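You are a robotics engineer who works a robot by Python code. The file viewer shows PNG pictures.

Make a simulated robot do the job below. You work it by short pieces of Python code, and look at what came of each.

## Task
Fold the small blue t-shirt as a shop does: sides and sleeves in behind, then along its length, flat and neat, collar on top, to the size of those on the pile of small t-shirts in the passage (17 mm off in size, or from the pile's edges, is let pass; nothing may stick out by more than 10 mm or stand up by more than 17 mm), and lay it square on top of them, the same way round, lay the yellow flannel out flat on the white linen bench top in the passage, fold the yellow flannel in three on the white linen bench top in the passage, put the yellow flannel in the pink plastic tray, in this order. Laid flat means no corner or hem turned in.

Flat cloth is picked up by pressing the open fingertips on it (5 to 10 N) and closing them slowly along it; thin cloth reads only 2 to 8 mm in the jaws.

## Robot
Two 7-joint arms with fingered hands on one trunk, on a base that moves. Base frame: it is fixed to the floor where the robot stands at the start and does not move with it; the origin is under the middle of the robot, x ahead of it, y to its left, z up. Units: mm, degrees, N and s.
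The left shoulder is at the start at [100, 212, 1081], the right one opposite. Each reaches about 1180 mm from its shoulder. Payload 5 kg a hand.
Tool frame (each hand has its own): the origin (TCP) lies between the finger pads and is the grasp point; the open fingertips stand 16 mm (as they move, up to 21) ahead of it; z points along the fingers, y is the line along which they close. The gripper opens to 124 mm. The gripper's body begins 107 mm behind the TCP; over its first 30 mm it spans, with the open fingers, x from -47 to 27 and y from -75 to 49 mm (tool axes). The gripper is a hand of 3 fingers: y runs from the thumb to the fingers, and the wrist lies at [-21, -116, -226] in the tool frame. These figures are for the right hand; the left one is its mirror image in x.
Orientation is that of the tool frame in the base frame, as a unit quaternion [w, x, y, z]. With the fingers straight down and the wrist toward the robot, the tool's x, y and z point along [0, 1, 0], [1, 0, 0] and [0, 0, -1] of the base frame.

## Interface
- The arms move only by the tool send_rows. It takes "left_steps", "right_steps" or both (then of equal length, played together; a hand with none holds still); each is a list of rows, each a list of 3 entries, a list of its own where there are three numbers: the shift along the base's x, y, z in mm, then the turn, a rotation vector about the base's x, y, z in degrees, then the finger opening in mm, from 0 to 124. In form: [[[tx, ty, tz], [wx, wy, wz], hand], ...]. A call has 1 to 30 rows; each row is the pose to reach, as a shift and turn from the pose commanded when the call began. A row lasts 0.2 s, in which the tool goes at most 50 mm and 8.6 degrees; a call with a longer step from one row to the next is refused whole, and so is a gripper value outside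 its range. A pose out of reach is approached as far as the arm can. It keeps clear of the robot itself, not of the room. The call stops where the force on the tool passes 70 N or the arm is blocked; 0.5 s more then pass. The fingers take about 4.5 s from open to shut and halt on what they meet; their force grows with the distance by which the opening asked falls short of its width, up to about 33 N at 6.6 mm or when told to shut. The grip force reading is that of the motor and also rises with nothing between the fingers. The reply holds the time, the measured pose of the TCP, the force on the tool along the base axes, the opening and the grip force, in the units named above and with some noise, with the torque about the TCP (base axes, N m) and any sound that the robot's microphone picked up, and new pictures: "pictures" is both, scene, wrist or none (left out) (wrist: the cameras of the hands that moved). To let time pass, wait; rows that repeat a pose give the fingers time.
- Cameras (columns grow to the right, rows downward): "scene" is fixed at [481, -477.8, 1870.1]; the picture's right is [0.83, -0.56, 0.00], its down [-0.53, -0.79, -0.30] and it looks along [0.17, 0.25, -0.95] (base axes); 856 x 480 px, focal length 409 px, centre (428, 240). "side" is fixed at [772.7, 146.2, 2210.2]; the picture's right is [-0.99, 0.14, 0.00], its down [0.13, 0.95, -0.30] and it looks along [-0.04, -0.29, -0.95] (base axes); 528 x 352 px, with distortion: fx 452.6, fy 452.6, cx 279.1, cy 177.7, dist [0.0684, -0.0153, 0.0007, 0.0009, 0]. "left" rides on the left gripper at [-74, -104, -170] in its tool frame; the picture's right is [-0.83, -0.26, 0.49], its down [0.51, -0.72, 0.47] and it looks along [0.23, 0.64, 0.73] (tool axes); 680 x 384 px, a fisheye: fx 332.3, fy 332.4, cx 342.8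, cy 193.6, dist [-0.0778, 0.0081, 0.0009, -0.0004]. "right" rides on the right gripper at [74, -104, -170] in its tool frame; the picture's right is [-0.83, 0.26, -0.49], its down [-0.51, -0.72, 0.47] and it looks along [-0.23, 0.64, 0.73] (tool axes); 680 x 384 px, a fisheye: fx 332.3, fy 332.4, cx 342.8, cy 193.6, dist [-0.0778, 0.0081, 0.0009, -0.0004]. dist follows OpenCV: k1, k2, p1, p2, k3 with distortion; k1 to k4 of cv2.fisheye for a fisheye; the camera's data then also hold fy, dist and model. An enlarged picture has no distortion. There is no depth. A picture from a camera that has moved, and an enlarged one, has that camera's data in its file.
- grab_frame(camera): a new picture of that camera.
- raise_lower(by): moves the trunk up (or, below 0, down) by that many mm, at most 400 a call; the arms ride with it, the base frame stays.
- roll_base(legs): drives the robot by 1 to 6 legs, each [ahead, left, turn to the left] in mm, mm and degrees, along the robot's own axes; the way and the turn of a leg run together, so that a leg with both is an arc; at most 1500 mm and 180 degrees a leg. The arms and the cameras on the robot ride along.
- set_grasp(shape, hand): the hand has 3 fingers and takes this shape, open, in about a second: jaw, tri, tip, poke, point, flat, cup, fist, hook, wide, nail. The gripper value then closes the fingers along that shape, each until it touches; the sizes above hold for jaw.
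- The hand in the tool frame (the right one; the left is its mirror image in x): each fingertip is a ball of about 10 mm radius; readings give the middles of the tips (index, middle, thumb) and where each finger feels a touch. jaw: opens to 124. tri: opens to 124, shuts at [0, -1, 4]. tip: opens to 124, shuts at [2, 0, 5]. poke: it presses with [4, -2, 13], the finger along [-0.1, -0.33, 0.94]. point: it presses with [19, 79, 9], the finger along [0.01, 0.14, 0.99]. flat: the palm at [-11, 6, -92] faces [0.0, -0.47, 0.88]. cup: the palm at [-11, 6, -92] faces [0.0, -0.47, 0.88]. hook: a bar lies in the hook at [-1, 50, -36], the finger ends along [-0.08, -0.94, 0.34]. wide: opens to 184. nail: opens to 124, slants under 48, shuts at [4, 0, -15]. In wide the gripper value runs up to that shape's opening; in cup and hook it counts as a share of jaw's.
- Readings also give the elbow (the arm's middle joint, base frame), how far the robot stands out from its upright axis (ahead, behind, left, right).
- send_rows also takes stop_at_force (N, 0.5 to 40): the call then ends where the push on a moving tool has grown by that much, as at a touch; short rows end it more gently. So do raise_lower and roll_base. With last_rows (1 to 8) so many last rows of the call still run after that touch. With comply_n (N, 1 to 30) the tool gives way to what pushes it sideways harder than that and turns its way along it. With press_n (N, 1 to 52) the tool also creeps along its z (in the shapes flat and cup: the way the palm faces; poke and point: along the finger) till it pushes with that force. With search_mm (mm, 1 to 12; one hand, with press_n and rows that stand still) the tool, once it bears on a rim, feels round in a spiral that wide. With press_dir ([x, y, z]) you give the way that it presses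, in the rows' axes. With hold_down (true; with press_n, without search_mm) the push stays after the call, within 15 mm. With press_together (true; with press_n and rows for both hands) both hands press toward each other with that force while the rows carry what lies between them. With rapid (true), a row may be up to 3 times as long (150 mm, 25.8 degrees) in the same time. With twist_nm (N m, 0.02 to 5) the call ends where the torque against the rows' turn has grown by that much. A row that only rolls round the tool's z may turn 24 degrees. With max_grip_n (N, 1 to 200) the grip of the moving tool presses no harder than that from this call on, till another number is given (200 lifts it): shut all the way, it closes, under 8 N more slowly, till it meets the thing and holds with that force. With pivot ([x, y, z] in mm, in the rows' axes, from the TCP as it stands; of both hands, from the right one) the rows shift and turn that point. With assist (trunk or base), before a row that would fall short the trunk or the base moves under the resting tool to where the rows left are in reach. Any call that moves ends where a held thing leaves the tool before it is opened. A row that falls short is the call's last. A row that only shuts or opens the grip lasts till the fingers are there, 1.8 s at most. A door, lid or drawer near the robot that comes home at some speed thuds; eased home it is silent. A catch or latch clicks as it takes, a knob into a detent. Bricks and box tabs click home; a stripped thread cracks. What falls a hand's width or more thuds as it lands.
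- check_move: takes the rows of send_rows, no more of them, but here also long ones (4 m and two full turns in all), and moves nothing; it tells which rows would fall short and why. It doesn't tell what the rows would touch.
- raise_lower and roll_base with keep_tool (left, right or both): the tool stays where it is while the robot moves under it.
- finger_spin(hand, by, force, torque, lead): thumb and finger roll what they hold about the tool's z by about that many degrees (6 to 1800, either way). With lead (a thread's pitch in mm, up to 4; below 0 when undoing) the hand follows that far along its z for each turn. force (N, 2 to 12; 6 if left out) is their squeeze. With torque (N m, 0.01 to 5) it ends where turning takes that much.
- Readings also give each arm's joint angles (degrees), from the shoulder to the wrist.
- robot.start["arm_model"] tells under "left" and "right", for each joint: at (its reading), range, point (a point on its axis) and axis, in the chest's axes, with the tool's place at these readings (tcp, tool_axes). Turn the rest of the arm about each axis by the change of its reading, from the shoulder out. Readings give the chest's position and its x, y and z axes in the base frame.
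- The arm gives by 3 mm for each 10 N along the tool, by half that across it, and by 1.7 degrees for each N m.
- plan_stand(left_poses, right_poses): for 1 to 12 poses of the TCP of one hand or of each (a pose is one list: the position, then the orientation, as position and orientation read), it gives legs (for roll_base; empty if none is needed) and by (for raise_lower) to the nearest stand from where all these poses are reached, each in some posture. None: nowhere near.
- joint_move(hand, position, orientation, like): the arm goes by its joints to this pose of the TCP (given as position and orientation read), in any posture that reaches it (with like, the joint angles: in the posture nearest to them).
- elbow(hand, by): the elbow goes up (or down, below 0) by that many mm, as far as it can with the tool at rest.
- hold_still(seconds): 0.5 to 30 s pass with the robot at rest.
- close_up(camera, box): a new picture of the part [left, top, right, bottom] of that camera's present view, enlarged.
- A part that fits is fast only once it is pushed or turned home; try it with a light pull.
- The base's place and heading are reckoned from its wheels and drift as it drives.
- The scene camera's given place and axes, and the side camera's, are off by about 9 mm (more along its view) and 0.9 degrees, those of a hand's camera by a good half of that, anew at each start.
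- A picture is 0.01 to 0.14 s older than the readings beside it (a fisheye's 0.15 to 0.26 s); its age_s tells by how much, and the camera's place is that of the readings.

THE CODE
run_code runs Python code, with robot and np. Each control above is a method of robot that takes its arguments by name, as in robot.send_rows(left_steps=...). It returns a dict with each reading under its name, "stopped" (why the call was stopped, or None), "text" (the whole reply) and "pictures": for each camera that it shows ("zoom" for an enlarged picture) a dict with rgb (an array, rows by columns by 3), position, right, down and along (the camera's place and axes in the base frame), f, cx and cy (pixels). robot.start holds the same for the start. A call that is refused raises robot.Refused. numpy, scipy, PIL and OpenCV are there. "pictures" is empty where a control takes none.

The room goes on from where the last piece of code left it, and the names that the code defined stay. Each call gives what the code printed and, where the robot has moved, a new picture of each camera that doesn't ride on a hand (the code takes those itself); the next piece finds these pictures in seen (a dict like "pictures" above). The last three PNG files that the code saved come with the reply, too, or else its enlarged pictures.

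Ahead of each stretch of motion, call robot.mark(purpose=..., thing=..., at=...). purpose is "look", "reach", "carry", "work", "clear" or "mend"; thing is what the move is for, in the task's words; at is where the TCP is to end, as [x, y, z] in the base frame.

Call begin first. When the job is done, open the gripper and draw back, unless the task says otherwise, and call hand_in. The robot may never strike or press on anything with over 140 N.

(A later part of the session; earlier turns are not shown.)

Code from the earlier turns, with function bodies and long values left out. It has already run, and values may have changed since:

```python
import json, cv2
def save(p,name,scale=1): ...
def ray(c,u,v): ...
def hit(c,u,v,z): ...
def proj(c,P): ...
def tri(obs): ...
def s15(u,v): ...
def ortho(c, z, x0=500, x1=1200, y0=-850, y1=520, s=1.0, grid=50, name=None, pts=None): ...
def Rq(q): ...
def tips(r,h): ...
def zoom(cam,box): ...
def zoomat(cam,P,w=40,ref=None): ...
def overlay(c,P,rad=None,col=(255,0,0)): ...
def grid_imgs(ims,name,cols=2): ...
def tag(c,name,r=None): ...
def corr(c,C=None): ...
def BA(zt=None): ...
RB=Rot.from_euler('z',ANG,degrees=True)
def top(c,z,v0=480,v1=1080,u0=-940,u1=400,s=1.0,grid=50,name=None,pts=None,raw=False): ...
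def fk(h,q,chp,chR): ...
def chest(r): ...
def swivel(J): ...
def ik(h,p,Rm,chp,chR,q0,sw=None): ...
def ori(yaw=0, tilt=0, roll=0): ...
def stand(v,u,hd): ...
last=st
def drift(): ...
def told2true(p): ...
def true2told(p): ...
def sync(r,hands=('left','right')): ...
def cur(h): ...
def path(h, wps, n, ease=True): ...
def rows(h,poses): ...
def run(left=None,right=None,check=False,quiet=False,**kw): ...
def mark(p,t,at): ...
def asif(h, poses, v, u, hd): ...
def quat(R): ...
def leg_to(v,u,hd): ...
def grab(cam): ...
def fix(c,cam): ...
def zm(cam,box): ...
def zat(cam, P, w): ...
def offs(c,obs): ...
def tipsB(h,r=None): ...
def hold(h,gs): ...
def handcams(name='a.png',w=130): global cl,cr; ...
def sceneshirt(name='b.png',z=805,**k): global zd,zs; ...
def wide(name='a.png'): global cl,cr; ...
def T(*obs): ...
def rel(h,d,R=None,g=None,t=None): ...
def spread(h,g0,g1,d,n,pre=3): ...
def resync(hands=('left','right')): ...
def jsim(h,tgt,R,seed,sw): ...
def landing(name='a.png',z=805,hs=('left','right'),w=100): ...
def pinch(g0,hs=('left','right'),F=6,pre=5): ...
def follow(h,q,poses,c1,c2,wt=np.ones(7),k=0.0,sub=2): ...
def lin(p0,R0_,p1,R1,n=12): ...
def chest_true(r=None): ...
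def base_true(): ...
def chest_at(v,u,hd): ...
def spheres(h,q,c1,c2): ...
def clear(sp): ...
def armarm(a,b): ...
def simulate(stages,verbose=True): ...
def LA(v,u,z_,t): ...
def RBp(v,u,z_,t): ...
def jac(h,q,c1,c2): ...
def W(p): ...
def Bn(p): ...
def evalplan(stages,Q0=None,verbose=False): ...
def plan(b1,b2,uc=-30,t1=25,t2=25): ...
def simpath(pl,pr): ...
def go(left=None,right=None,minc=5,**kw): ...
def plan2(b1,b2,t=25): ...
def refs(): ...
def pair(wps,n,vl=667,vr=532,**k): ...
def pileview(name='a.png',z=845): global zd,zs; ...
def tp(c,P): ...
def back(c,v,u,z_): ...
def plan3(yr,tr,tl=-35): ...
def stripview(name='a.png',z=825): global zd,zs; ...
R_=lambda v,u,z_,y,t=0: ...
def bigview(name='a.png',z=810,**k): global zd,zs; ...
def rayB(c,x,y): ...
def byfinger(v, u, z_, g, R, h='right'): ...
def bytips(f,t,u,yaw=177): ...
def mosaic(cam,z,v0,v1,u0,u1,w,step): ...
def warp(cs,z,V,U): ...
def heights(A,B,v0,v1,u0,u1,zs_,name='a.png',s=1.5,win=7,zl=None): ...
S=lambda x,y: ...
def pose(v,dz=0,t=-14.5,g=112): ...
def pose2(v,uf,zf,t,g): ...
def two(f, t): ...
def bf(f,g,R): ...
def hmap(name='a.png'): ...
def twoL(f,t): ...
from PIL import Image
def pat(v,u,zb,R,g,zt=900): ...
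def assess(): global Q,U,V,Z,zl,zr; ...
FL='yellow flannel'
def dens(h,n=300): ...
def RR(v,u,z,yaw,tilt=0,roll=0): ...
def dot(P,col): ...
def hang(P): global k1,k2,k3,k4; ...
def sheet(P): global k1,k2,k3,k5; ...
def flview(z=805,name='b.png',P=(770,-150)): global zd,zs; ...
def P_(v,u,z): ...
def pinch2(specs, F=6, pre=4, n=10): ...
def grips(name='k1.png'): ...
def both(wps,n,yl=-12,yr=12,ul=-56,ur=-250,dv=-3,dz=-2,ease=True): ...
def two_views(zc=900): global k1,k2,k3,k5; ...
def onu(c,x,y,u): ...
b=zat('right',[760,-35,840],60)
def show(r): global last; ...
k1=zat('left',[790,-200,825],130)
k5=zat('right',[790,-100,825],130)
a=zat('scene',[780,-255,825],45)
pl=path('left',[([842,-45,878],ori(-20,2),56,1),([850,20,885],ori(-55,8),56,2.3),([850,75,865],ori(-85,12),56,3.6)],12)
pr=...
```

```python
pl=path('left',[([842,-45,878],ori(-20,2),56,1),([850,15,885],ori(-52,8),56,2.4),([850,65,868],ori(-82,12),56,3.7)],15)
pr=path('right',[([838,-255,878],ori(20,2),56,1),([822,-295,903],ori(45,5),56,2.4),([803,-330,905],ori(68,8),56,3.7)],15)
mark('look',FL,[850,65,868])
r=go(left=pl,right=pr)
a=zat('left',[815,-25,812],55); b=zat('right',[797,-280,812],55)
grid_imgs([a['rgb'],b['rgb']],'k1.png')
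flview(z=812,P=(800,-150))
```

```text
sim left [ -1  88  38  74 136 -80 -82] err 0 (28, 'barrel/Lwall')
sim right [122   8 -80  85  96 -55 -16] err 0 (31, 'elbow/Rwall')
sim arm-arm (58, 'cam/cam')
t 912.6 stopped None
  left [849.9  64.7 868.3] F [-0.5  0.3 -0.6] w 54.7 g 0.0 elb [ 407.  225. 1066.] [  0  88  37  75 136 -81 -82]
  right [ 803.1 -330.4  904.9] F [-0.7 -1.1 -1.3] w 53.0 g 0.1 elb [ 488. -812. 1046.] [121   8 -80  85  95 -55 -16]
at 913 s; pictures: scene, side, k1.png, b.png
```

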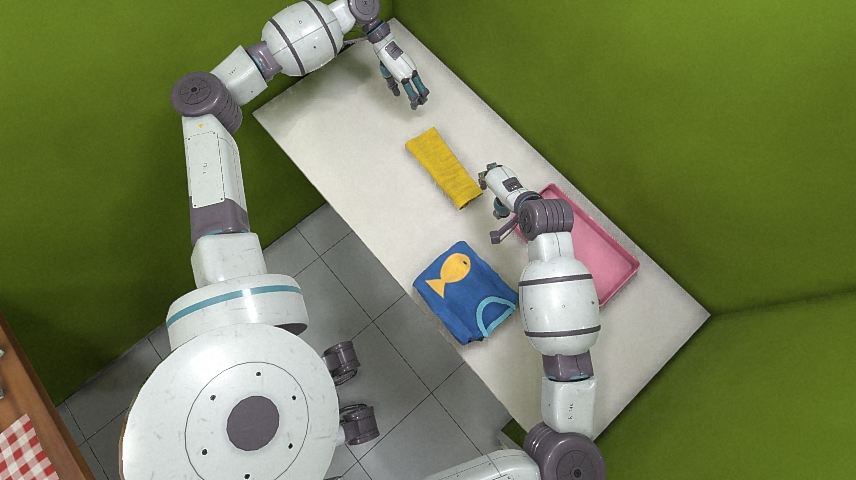

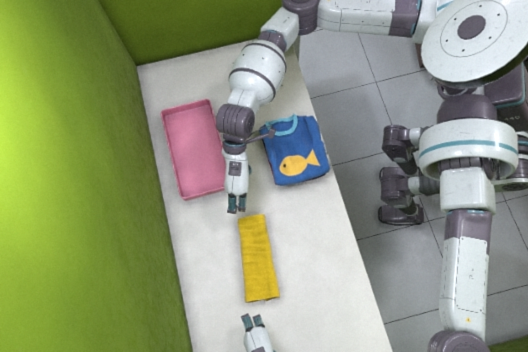

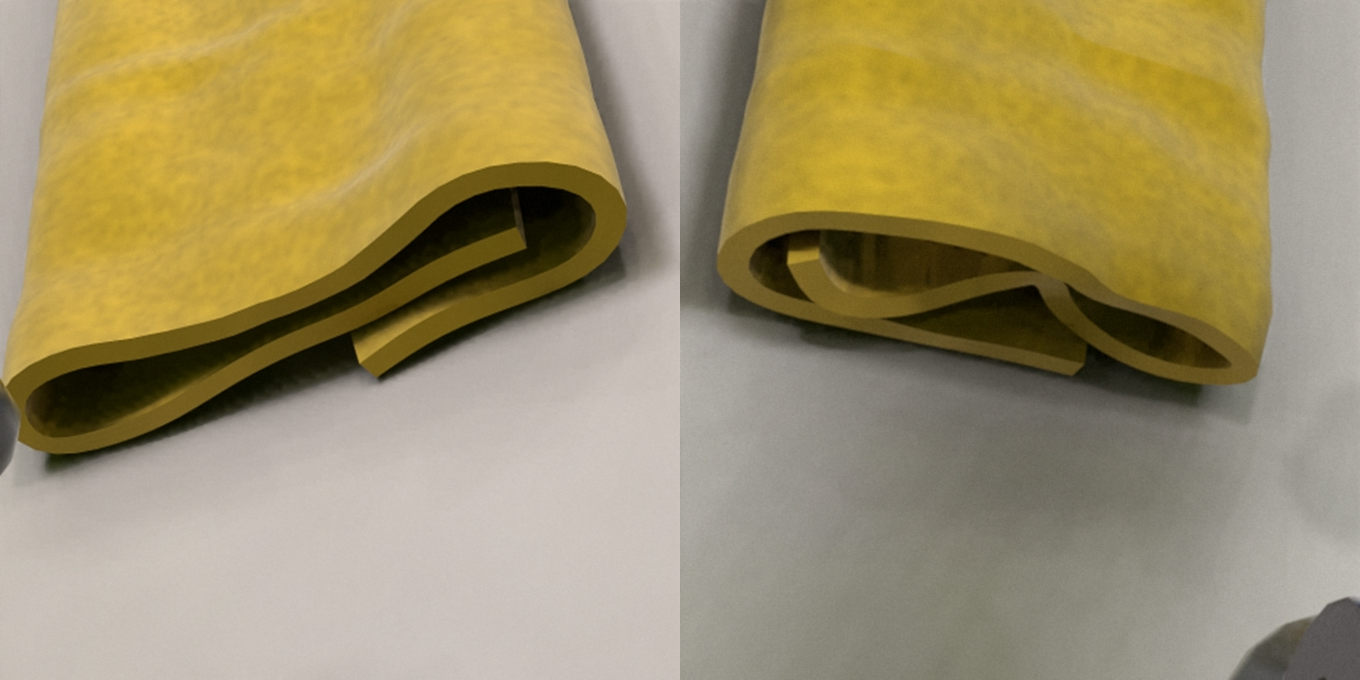

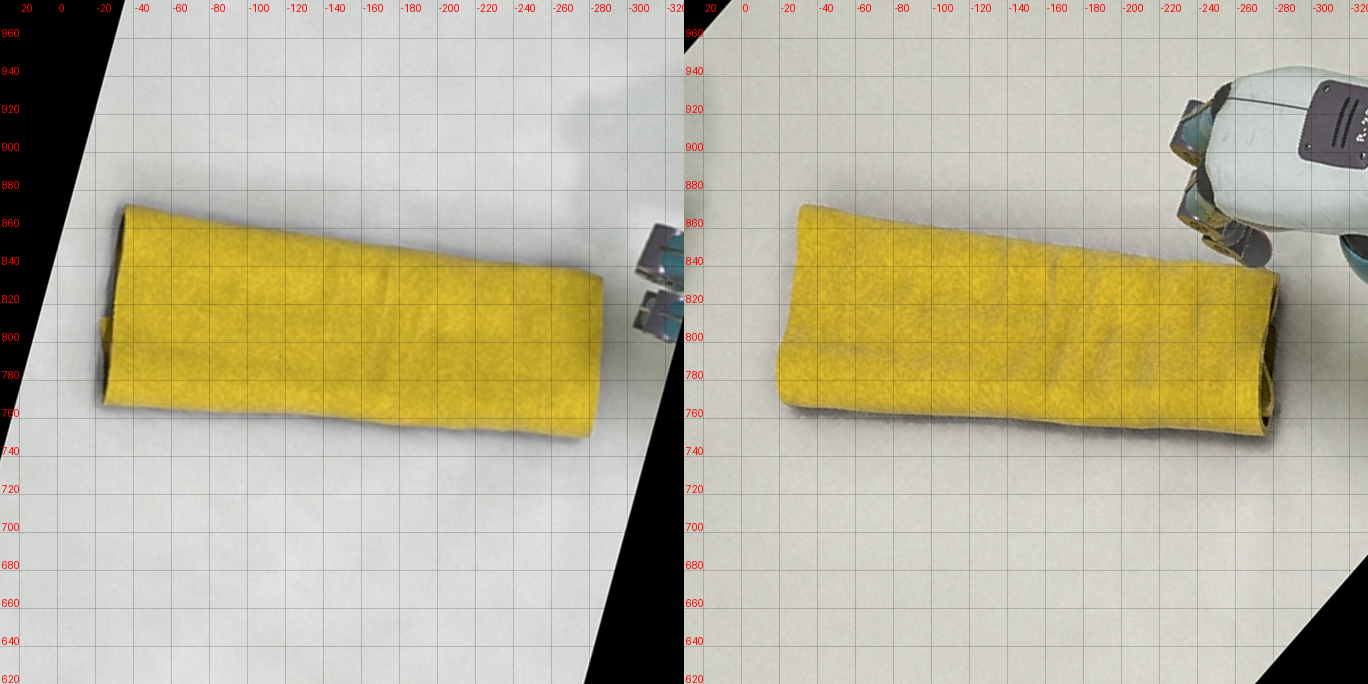

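```python
print(last['left_fingertips'],last['right_fingertips'])
def section(c,u,v0=715,v1=885,z0_=790,z1=850,s=4):
    # rectify a picture on the vertical plane u=const
    vs=np.arange(v0,v1,1/s); zs_=np.arange(z1,z0_,-1/s)
    V,Z=np.meshgrid(vs,zs_); P=np.stack([V.ravel(),np.full(V.size,u),Z.ravel()],1)
    Pw=np.array([W(p) for p in P[[0,1,len(vs)]]]); # affine
    Pall=Pw[0]+np.outer((V.ravel()-vs[0])*s,Pw[1]-Pw[0])+np.outer((zs_[0]-Z.ravel())*s,Pw[2]-Pw[0])
    uv=proj(corr(c),Pall)
    im=cv2.remap(c['rgb'],uv[:,0].reshape(V.shape).astype('f4'),uv[:,1].reshape(V.shape).astype('f4'),cv2.INTER_LINEAR)
    im=np.clip((im/255.)**0.75*255,0,255).astype('u1').copy()
    for v in range(int(np.ceil(v0/20)*20),v1,20):
        x=int((v-v0)*s); cv2.line(im,(x,0),(x,im.shape[0]),(255,255,255),1); cv2.putText(im,str(v),(x+2,12),0,0.45,(255,0,0),1)
    for z in (801,821,841):
        y=int((z1-z)*s); cv2.line(im,(0,y),(im.shape[1],y),(0,255,255),1); cv2.putText(im,str(z),(2,y-2),0,0.45,(255,0,0),1)
    return im
def ends(ul=-28,ur=-284,vl=800,vr=790,w=75,name='k1.png'):
    global ea,eb
    ea=zat('left',[vl,ul,812],w); eb=zat('right',[vr,ur,812],w)
    A=np.vstack([section(ea,ul,s=6),section(eb,ur,s=6)])
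    Image.fromarray(A).save(name)
    grid_imgs([ea['rgb'],eb['rgb']],'k2.png')
ends(vl=815,vr=797)
def thumbpose(v,u,zb,yaw,tilt,g):
    R=ori(yaw,tilt); off=RB.inv().apply(R.apply([0,-(g/2+10),3.]))
    return np.array([v,u,zb+10])-off,R
pL=thumbpose(803,-62,818,-82,18,44);pR=thumbpose(800,-248,818,72,18,44);pL2=thumbpose(760,-62,816,-82,18,44);pR2=thumbpose(758,-248,816,72,18,44)
print(pL[0],pR[0])
evalplan([dict(name='a',left=pL,right=pR),dict(name='b',left=pL2,right=pR2)],verbose=True)
```

```text
[[-8.5, 37.4, 5.4], [15.7, 37.4, 4.7], [0.3, -39.1, 4.1]] [[8.4, 36.4, 5.2], [-15.5, 38.0, 5.2], [0.4, -39.6, 4.1]]
[807.10654695 -91.2195998  840.74171337] [ 809.11808953 -219.93740597  840.74171337]
a arm-arm (86, 'knuck/knuck')
     l [ -1  83  36  96 135 -64 -72] err 0 (39, 'barrel/Lwall') elb [ 384  232 1035]
     r [113   0 -80  80  93 -45 -22] err 0 (39, 'elbow/Rwall') elb [ 502 -744  975]
b arm-arm (86, 'knuck/knuck')
     l [ -3  76  42 103 128 -67 -66] err 0 (56, 'elbow/Lwall') elb [344 239 991]
     r [113   3 -82  88  89 -43 -15] err 0 (57, 'barrel/pile') elb [ 494 -769  976]
at 913 s; pictures: k1.png, k2.png
```

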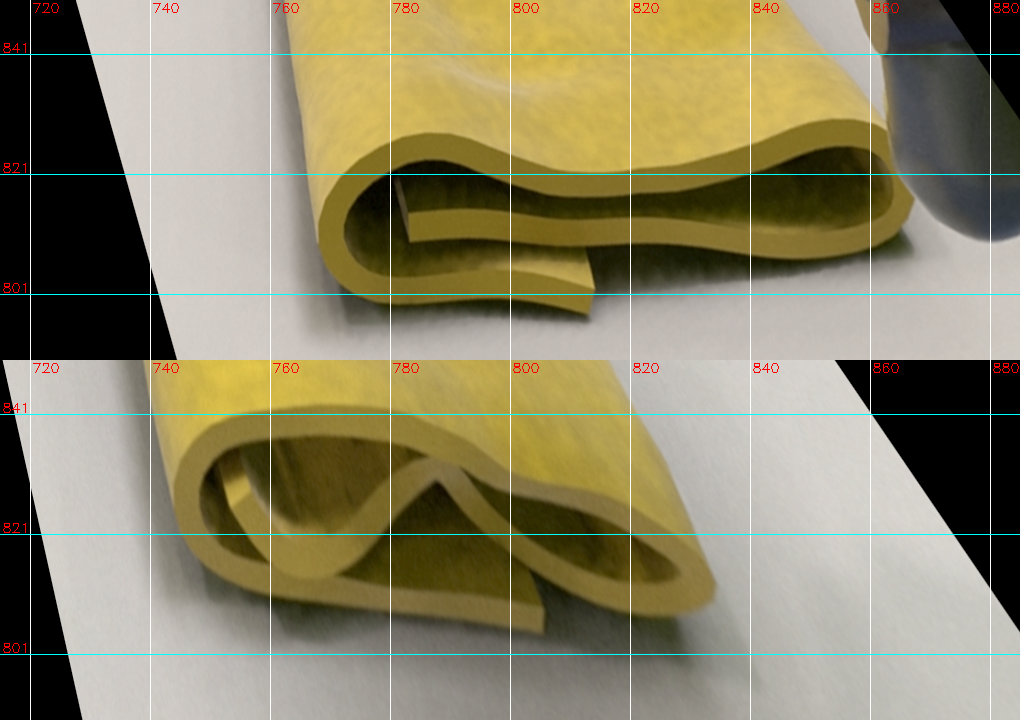

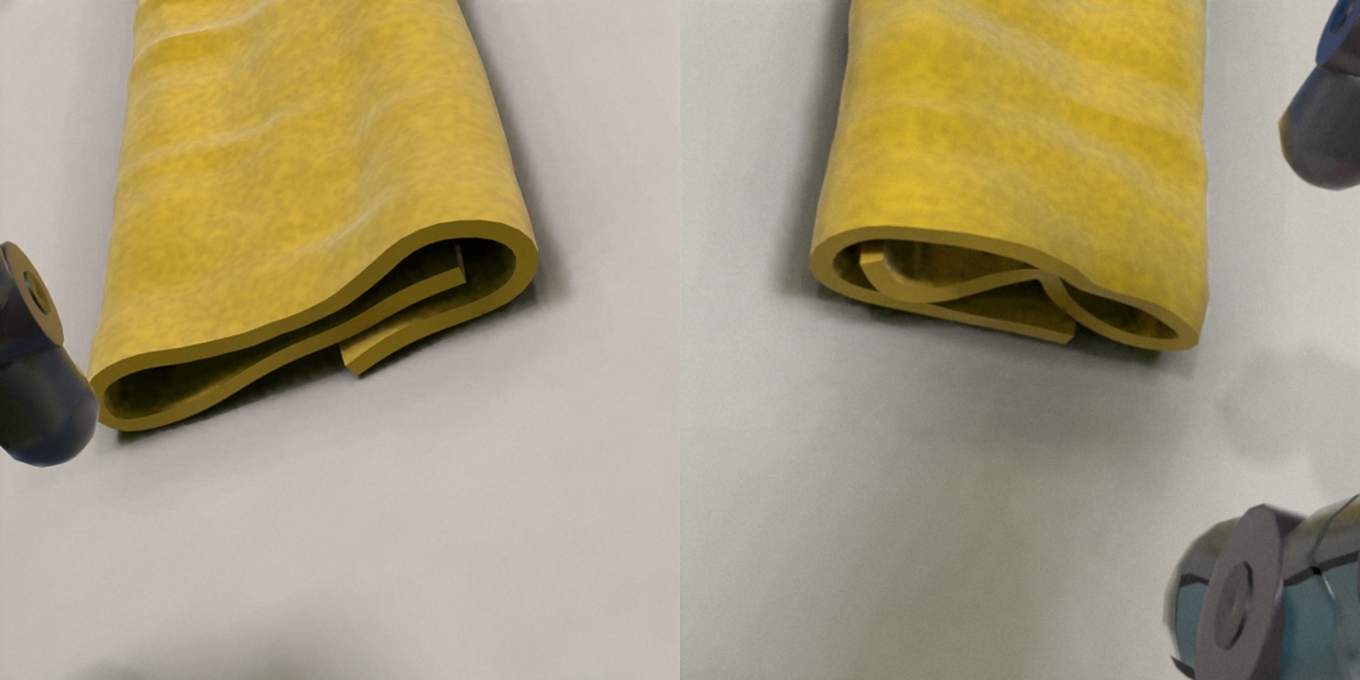

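```python
def TP(h,v,zb,u=None,g=44,tilt=18):
    p,R=thumbpose(v,u if u is not None else (-62 if h=='left' else -248),zb,-82 if h=='left' else 72,tilt,g); return p,R,g
pl=path('left',[(*TP('left',815,858,u=-15),1),(*TP('left',804,840),2),(*TP('left',803,819),3)],12)
pr=path('right',[(*TP('right',803,868,u=-285),1),(*TP('right',800,843),2),(*TP('right',793,820),3)],12)
mark('reach',FL,pl[-1][0])
r=go(left=pl,right=pr)
print(tipsB('left').round(),tipsB('right').round())
ends(ul=-27,ur=-280,vl=815,vr=795,w=110)
```

```text
sim left [ -1  83  36  96 135 -64 -72] err 0 (36, 'barrel/Lwall')
sim right [113   1 -80  81  92 -44 -21] err 0 (38, 'elbow/Rwall')
sim arm-arm (86, 'knuck/knuck')
t 915.4 stopped None
  left [807.5 -91.5 841. ] F [-0.6  0.1 -0.5] w 46.0 g 0.0 elb [ 384.  231. 1036.] [ -1  83  36  96 135 -64 -72]
  right [ 801.9 -220.1  842.7] F [-0.9 -1.2 -1. ] w 43.3 g 0.0 elb [ 500. -750.  976.] [113   1 -80  82  92 -44 -21]
[[ 804. -123.  846.]
 [ 827. -121.  847.]
 [ 803.  -61.  827.]] [[ 803. -187.  849.]
 [ 826. -196.  848.]
 [ 793. -250.  830.]]
at 915 s; pictures: scene, side, k1.png, k2.png
```

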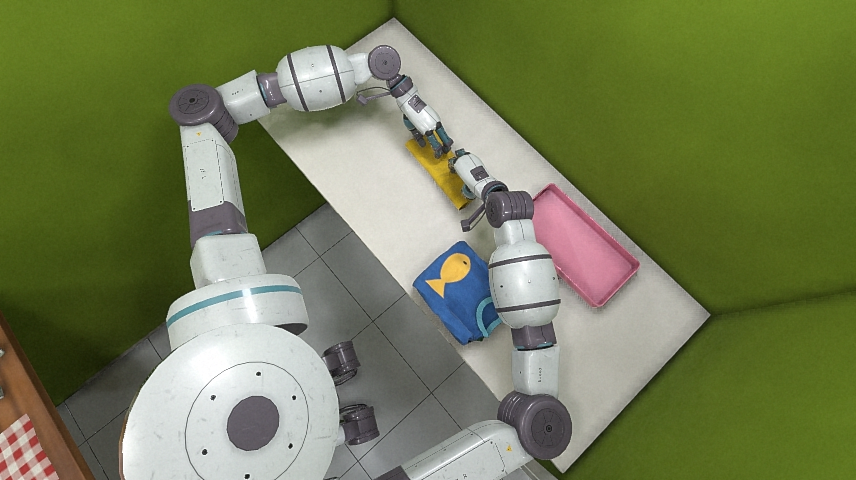

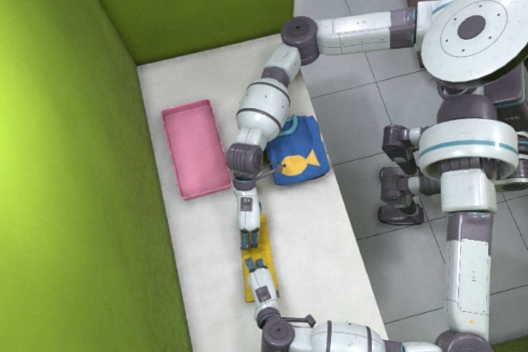

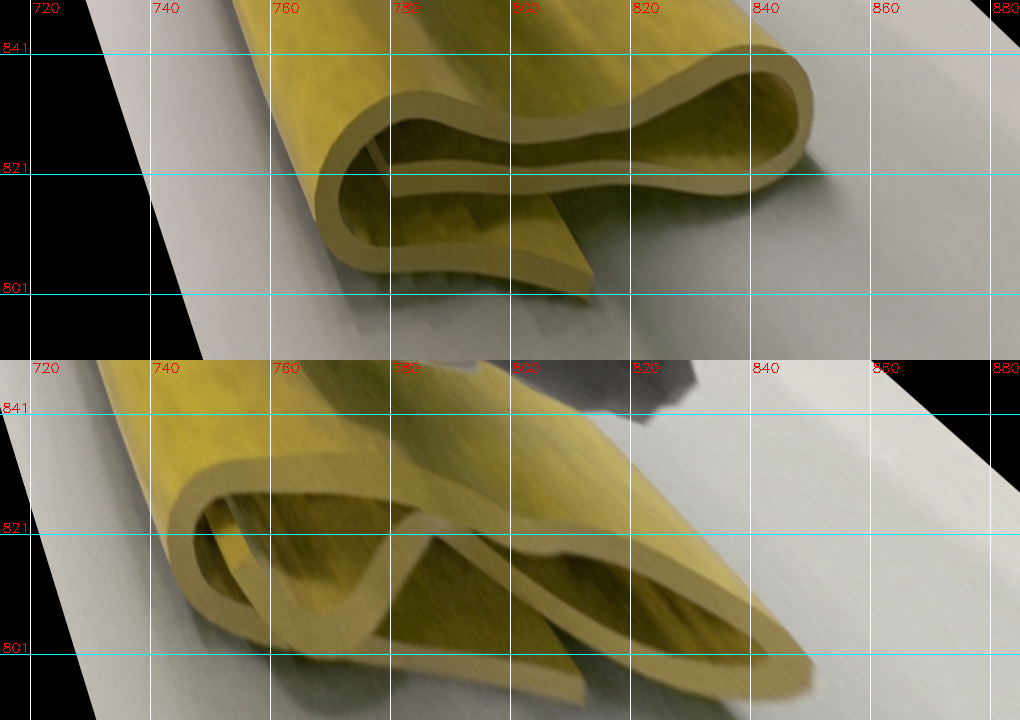

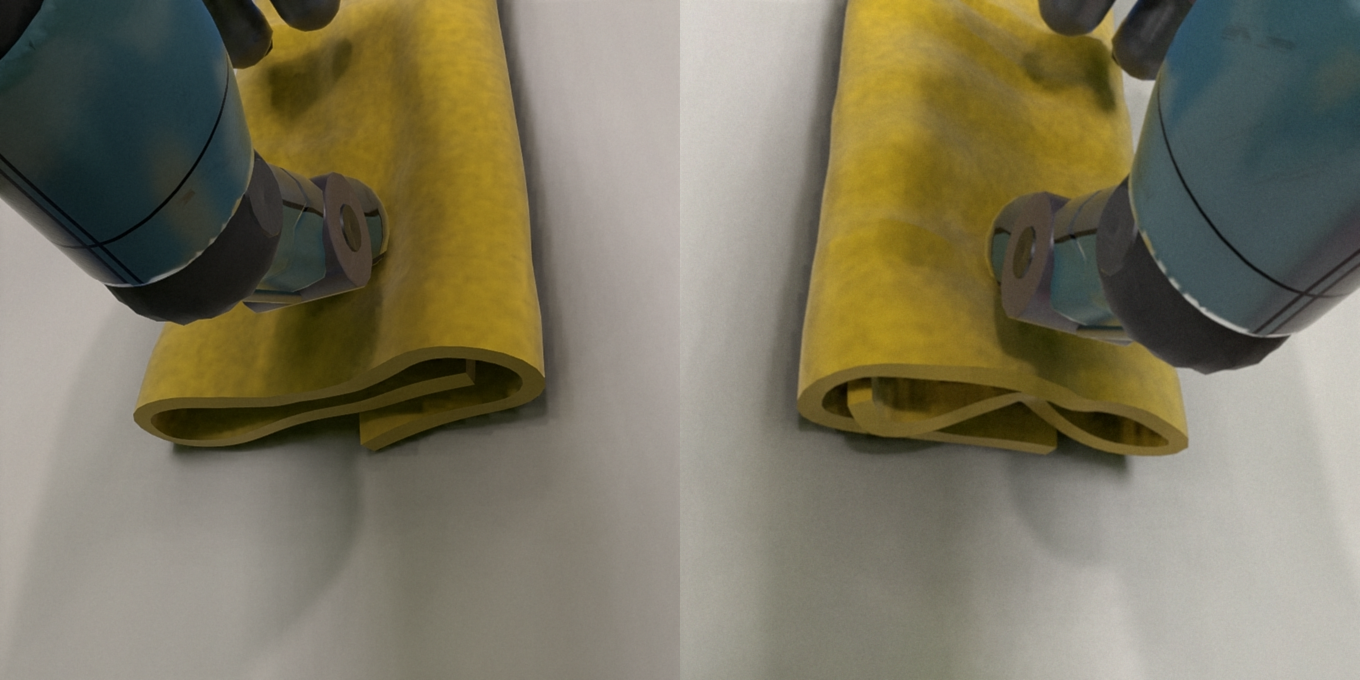

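```python
def section(c,ua,ub,v0=715,v1=885,z0_=790,z1=850,s=6):
    # vertical plane through (760,ua),(840,ub)
    vs=np.arange(v0,v1,1/s); zs_=np.arange(z1,z0_,-1/s)
    V,Z=np.meshgrid(vs,zs_); U=ua+(ub-ua)*(V-760)/80
    O=W(np.array([0,0,0.]));A=np.array([W(np.array(e,float))-O for e in np.eye(3)])
    Pall=O+np.stack([V.ravel(),U.ravel(),Z.ravel()],1)@A
    uv=proj(corr(c),Pall)
    im=cv2.remap(c['rgb'],uv[:,0].reshape(V.shape).astype('f4'),uv[:,1].reshape(V.shape).astype('f4'),cv2.INTER_LINEAR)
    im=np.clip((im/255.)**0.75*255,0,255).astype('u1').copy()
    for v in range(int(np.ceil(v0/20)*20),v1,20):
        x=int((v-v0)*s); cv2.line(im,(x,0),(x,im.shape[0]),(255,255,255),1); cv2.putText(im,str(v),(x+2,12),0,0.45,(255,0,0),1)
    for z in (801,821,841):
        y=int((z1-z)*s); cv2.line(im,(0,y),(im.shape[1],y),(0,255,255),1); cv2.putText(im,str(z),(2,y-2),0,0.45,(255,0,0),1)
    return im
def ends(ul=(-23,-31),ur=(-277,-280),vl=800,vr=790,w=110,name='k1.png',v0=715):
    global ea,eb
    ea=zat('left',[vl,ul[0],812],w); eb=zat('right',[vr,ur[0],812],w)
    Image.fromarray(np.vstack([section(ea,*ul,v0=v0,v1=v0+170),section(eb,*ur,v0=v0,v1=v0+170)])).save(name)
    grid_imgs([ea['rgb'],eb['rgb']],'k2.png')
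def stroke(dl,dr,n,pre=0,F=2.,dz=0):
    a={}
    for h,d in(('left',dl),('right',dr)):
        if d is None: continue
        p,R,g=cur(h); d=np.array(d if np.ndim(d) else [d,0,0],float)
        a[h]=[(p+[0,0,dz],R,g)]*pre+[(p+[0,0,dz]+d*k/n,R,g) for k in range(1,n+1)]
    kw=dict(press_n=F,press_dir=[0,0,-1]) if F else {}
    return run(**a,**kw)
mark('work',FL,cur('left')[0]+[-20,0,0])
r=stroke(-20,-20,5,pre=3,F=2.)
print(tipsB('left').round(),tipsB('right').round())
ends()
```

```text
t 917.4 stopped None
  left [787.1 -91.5 835.3] F [0.  0.1 1.2] w 43.9 g 0.0 elb [ 366.  236. 1013.] [ -2  80  38  99 132 -65 -69]
  right [ 781.6 -219.9  834.6] F [-0.7 -0.6  0.3] w 41.8 g 0.0 elb [ 496. -760.  971.] [112   2 -81  85  90 -43 -18]
[[ 784. -123.  840.]
 [ 807. -121.  841.]
 [ 784.  -63.  821.]] [[ 783. -187.  841.]
 [ 806. -196.  840.]
 [ 772. -249.  820.]]
at 917 s; pictures: scene, side, k1.png, k2.png
```

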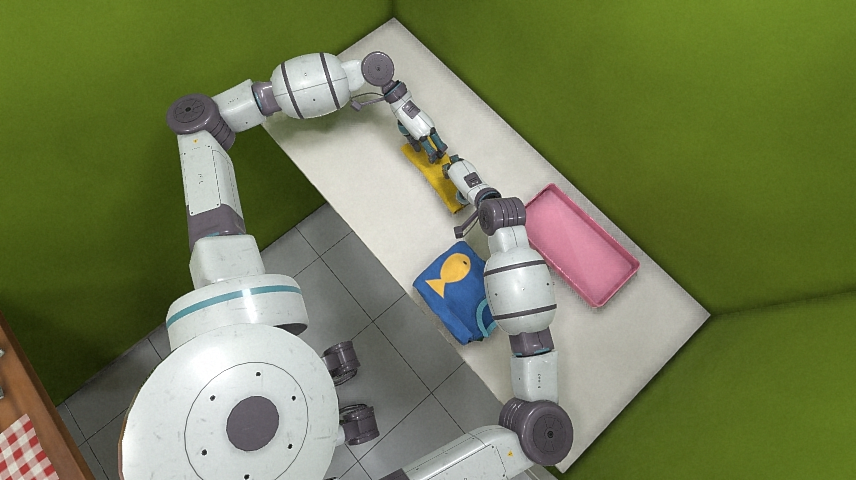

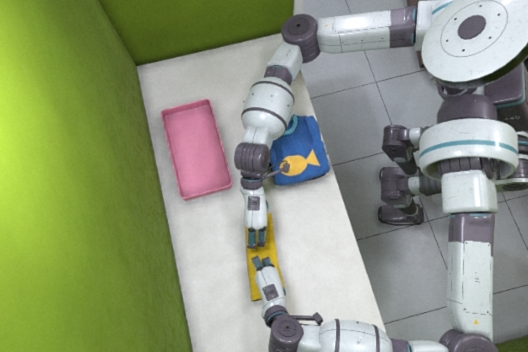

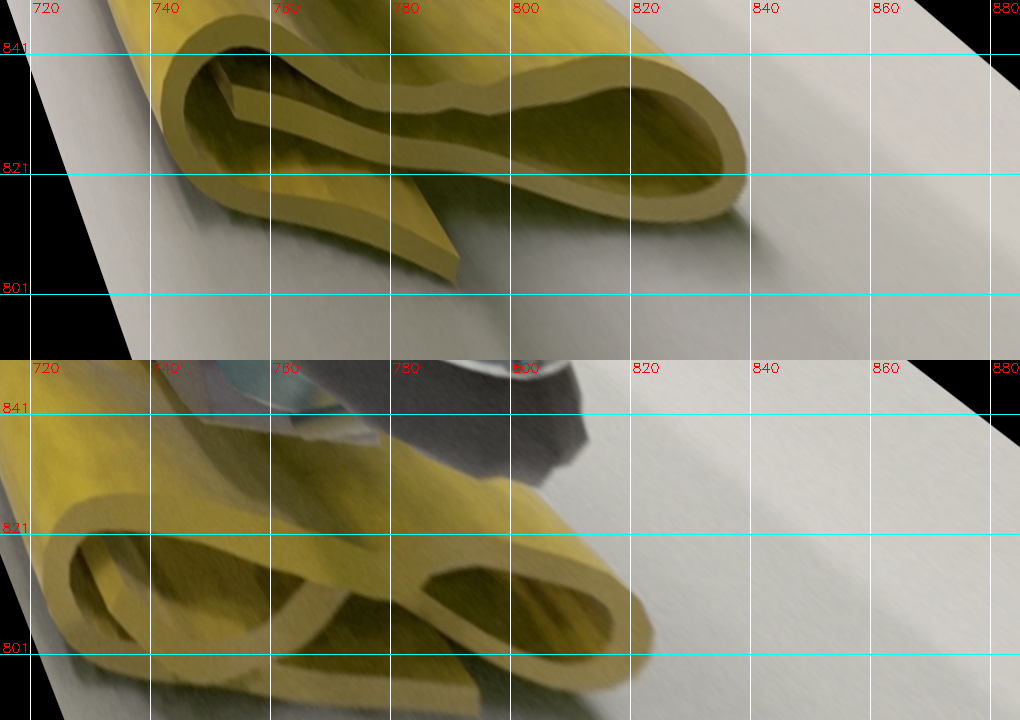

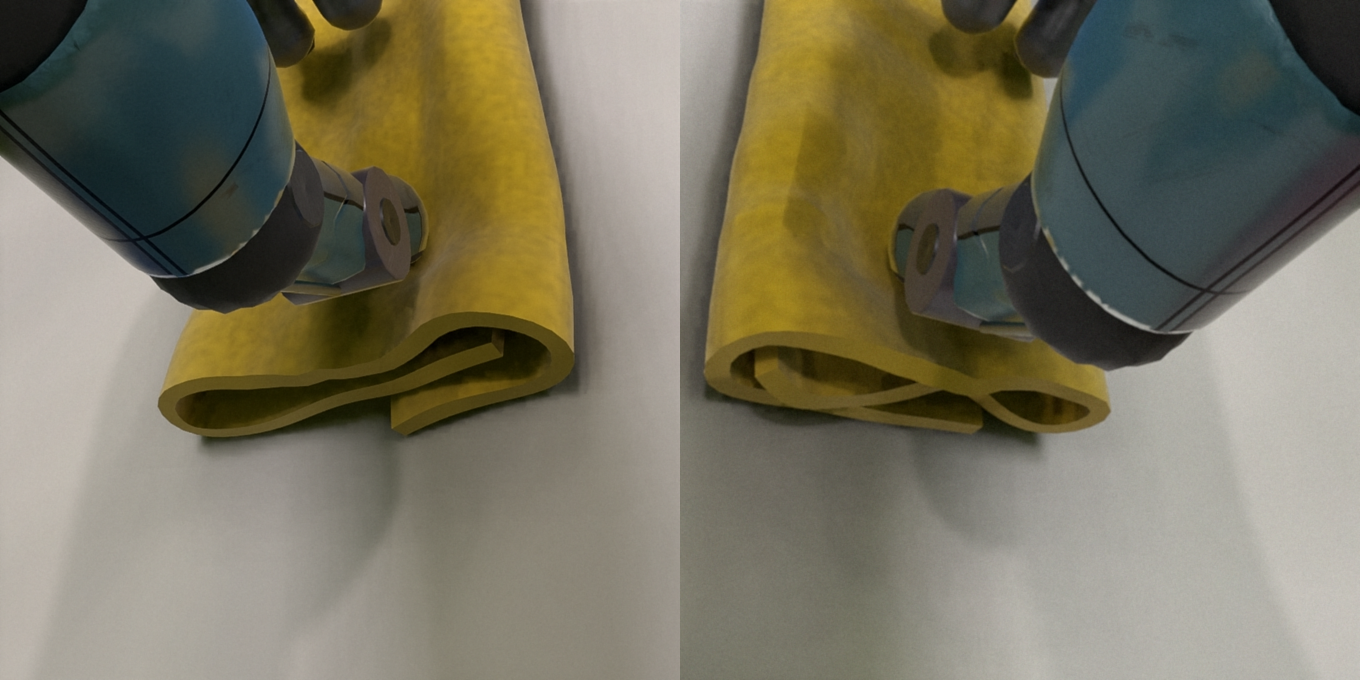

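```python
def TP(h,v,zb,u=None,g=44,tilt=18,yaw=None):
    p,R=thumbpose(v,u if u is not None else (-58 if h=='left' else -235),zb,yaw if yaw is not None else (-82 if h=='left' else 72),tilt,g); return p,R,g
for yl in(-82,-72):
    st_=[dict(name='B',left=TP('left',824,808,yaw=yl)[:2],right=TP('right',806,808)[:2]),dict(name='far',left=TP('left',935,808,yaw=yl)[:2],right=TP('right',930,808)[:2]),
     dict(name='near',left=TP('left',805,805,yaw=yl)[:2],right=TP('right',805,805)[:2]),dict(name='pull',left=TP('left',725,805,yaw=yl)[:2],right=TP('right',725,805)[:2])]
    evalplan(st_,verbose=True)
flview(z=812,P=(790,-150))
```

```text
B arm-arm (77, 'knuck/knuck')
     l [ -1  87  31  92 141 -62 -77] err 0 (61, 'elbow/Lwall') elb [ 404  225 1060]
     r [112  -2 -80  78  93 -44 -23] err 0 (49, 'barrel/pile') elb [ 504 -729  969]
far arm-arm (77, 'knuck/knuck')
     l [-27 106  44  71 162 -64 -92] err 0 (51, 'wrist/back') elb [ 512  156 1127]
     r [113 -16 -72  44 104 -53 -49] err 0 (48, 'barrel/pile') elb [ 525 -613  988]
near arm-arm (77, 'knuck/knuck')
     l [-15  85  45  95 139 -62 -76] err 0 (63, 'elbow/Lwall') elb [ 387  232 1052]
     r [112  -2 -81  78  93 -44 -23] err 0 (47, 'barrel/pile') elb [ 504 -730  969]
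pull arm-arm (77, 'knuck/knuck')
     l [-16  73  52 107 129 -65 -68] err 0 (47, 'elbow/Lwall') elb [310 248 996]
     r [113   4 -84  93  84 -41  -9] err 0 (48, 'barrel/pile') elb [ 491 -774  975]
B arm-arm (80, 'knuck/knuck')
     l [ -2  82  36  97 132 -56 -65] err 0 (60, 'elbow/Lwall') elb [ 378  233 1029]
     r [112  -2 -80  78  93 -44 -23] err 0 (49, 'barrel/pile') elb [ 504 -729  969]
far arm-arm (79, 'knuck/knuck')
     l [-20 103  38  77 160 -53 -85] err 0 (65, 'knuck/back') elb [ 490  173 1129]
     r [113 -16 -72  44 104 -53 -49] err 0 (48, 'barrel/pile') elb [ 525 -613  988]
near arm-arm (79, 'knuck/knuck')
     l [ -7  80  42  99 130 -56 -64] err 0 (57, 'elbow/Lwall') elb [ 361  238 1019]
     r [112  -2 -81  78  93 -44 -23] err 0 (47, 'barrel/pile') elb [ 504 -730  969]
pull arm-arm (79, 'knuck/knuck')
     l [-11  68  51 111 120 -61 -56] err 0 (49, 'elbow/Lwall') elb [286 246 963]
     r [113   4 -84  93  84 -41  -9] err 0 (48, 'barrel/pile') elb [ 491 -774  975]
at 917 s; pictures: b.png
```

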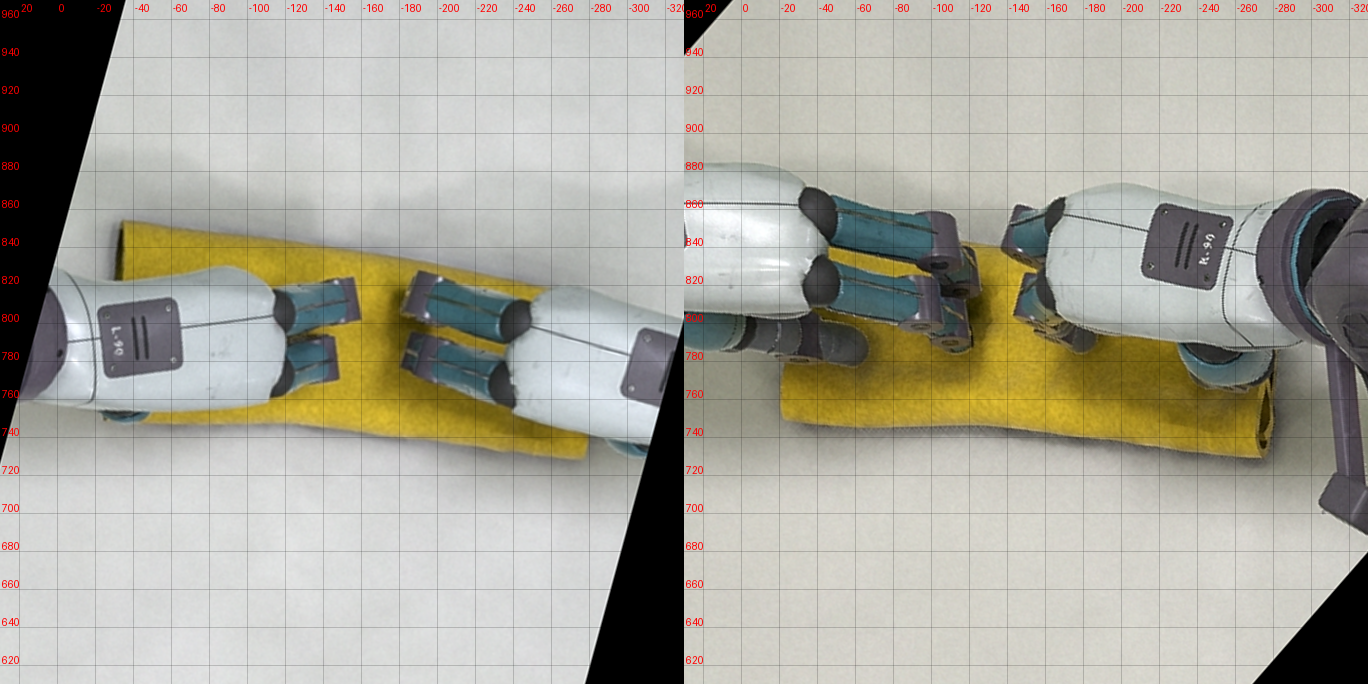

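```python
def TP(h,v,zb,u=None,g=44,tilt=18,yaw=None):
    p,R=thumbpose(v,u if u is not None else (-60 if h=='left' else -247),zb,yaw if yaw is not None else (-72 if h=='left' else 72),tilt,g); return p,R,g
pl=path('left',[(*TP('left',787,834,yaw=-80),1),(*TP('left',822,836,yaw=-73),2),(*TP('left',826,811),3)],9)
pr=path('right',[(*TP('right',776,834),1),(*TP('right',805,836),2),(*TP('right',808,811),3)],9)
mark('mend',FL,pl[-1][0]+[60,0,0])
r=go(left=pl,right=pr)
r=stroke(55,65,8,pre=3,F=2.)
print(tipsB('left').round(),tipsB('right').round())
ends(vl=830,vr=820,v0=740)
```

```text
sim left [ -2  83  36  96 132 -56 -65] err 0 (59, 'elbow/Lwall')
sim right [112  -1 -80  78  93 -45 -24] err 0 (50, 'barrel/pile')
sim arm-arm (86, 'knuck/knuck')
t 919.7 stopped None
  left [835.6 -88.  833.1] F [-0.4 -0.5 -0.2] w 44.8 g 0.0 elb [ 381.  232. 1032.] [ -1  83  35  96 132 -56 -65]
  right [ 817.1 -219.7  833.2] F [-1.5 -1.7 -0.2] w 43.7 g 0.0 elb [ 502. -738.  968.] [112  -1 -80  78  93 -45 -24]
t 922.5 stopped None
  left [889.7 -87.5 831.5] F [-1.5 -0.1  2.2] w 45.0 g 0.1 elb [ 439.  209. 1105.] [ -4  95  27  87 149 -51 -77]
  right [ 881.5 -219.5  829.5] F [-2.  -0.4  1.5] w 43.3 g 0.1 elb [ 514. -685.  966.] [111  -7 -75  63  98 -49 -36]
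[[ 892. -119.  836.]
 [ 914. -113.  837.]
 [ 880.  -58.  818.]] [[ 883. -187.  835.]
 [ 906. -196.  834.]
 [ 873. -249.  817.]]
at 922 s; pictures: scene, side, k1.png, k2.png
```

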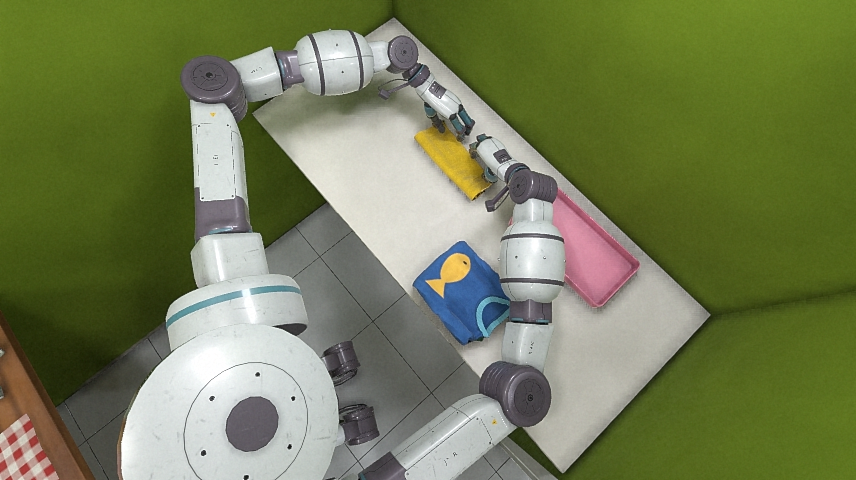

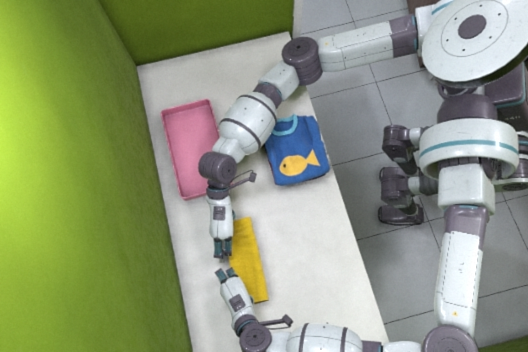

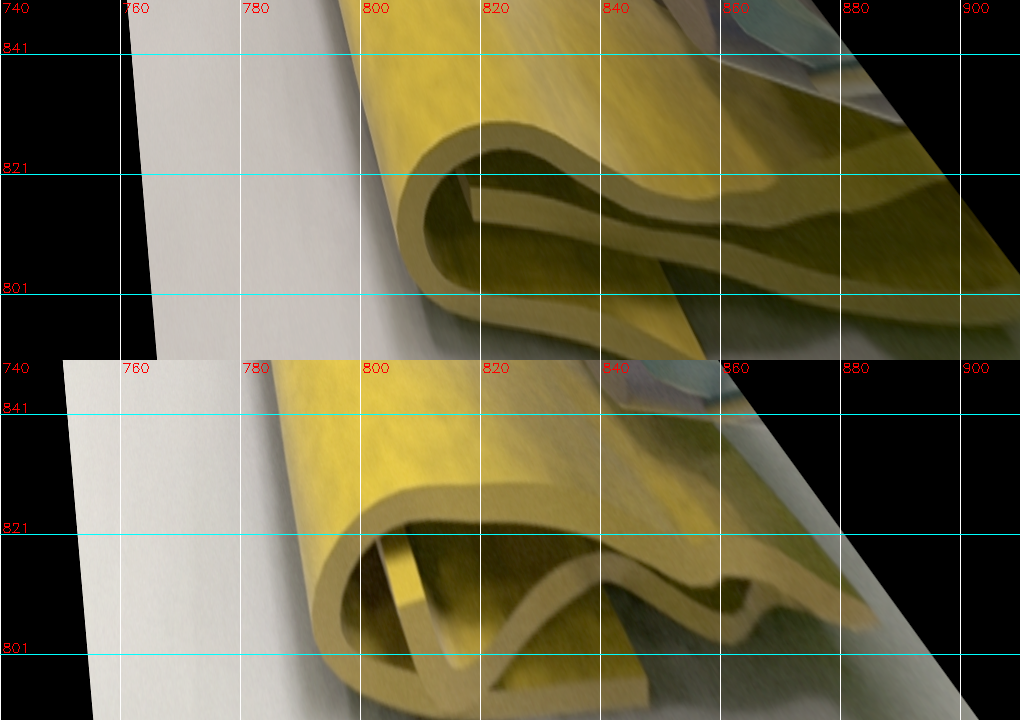

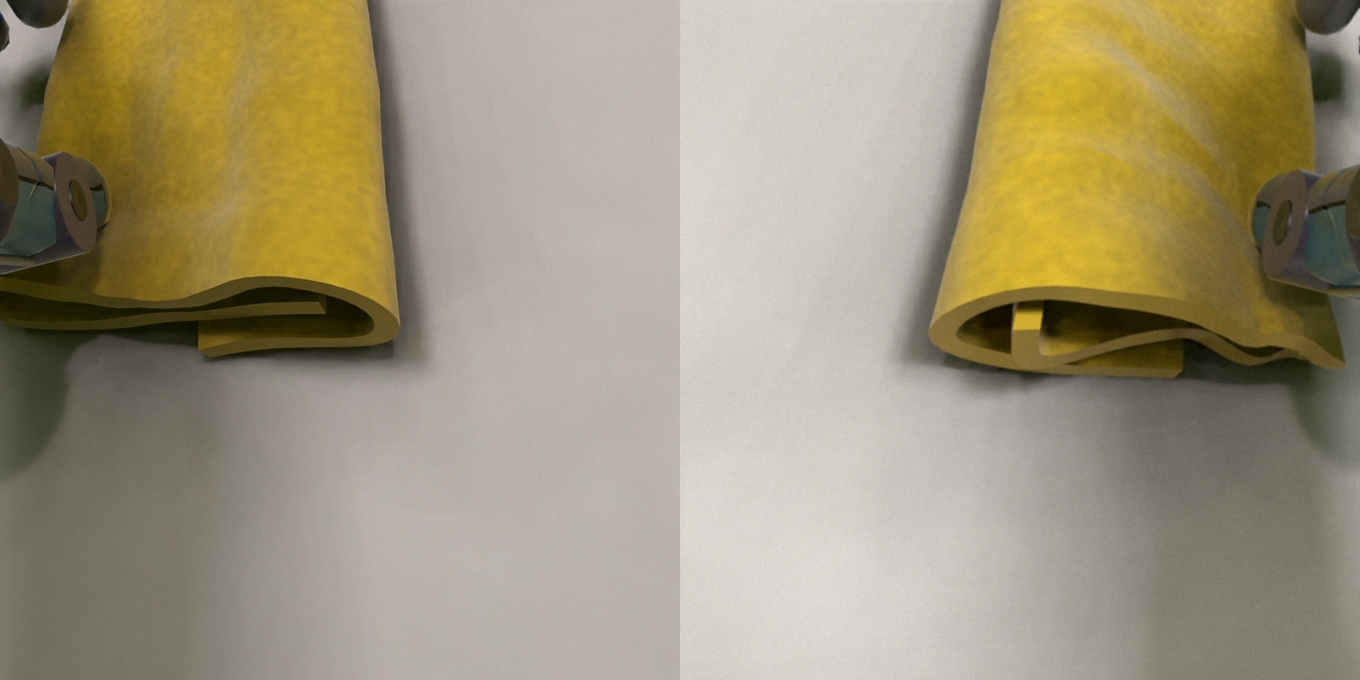

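```python
def TQ(h,v,zb,g,tilt,u=None,yaw=14):
    p,R=thumbpose(v,u if u is not None else (-55 if h=='left' else -252),zb,-yaw if h=='left' else yaw,tilt,g); return p,R,g
pl=path('left',[(*TP('left',879,832,yaw=-66,tilt=16),1),(*TQ('left',875,842,42,3,yaw=35),3),(*TQ('left',873,826,40,-5),4.5)],13)
pr=path('right',[(*TP('right',871,832,yaw=66,tilt=16),1),(*TQ('right',862,842,42,3,yaw=35),3),(*TQ('right',857,826,40,-5),4.5)],13)
mark('mend',FL,pl[-1][0])
r=go(left=pl,right=pr)
print(tipsB('left').round(),tipsB('right').round())
k1=zat('left',[860,-200,815],130);k5=zat('right',[870,-100,815],130)
grid_imgs([k1['rgb'],k5['rgb']],'k1.png')
flview(z=812,P=(850,-150))
```

```text
sim left [  2  95  30 102  79 -55  27] err 0 (73, 'elbow/Lwall')
sim right [128 -13 -93  66  69 -65  50] err 0 (53, 'barrel/pile')
sim arm-arm (35, 'cam/cam')
t 925.6 stopped None
  left [902.6 -62.7 835.1] F [-0.4  0.9 -0.2] w 42.4 g 0.0 elb [ 435.  210. 1111.] [  2  94  29 102  78 -54  27]
  right [ 887.3 -244.4  835.4] F [-1.  -0.7 -1.3] w 40.9 g 0.1 elb [ 533. -641. 1087.] [127 -13 -93  66  68 -65  49]
[[929. -78. 828.]
 [935. -55. 828.]
 [872. -55. 835.]] [[ 913. -229.  827.]
 [ 920. -253.  828.]
 [ 856. -251.  834.]]
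at 926 s; pictures: scene, side, k1.png, b.png
```

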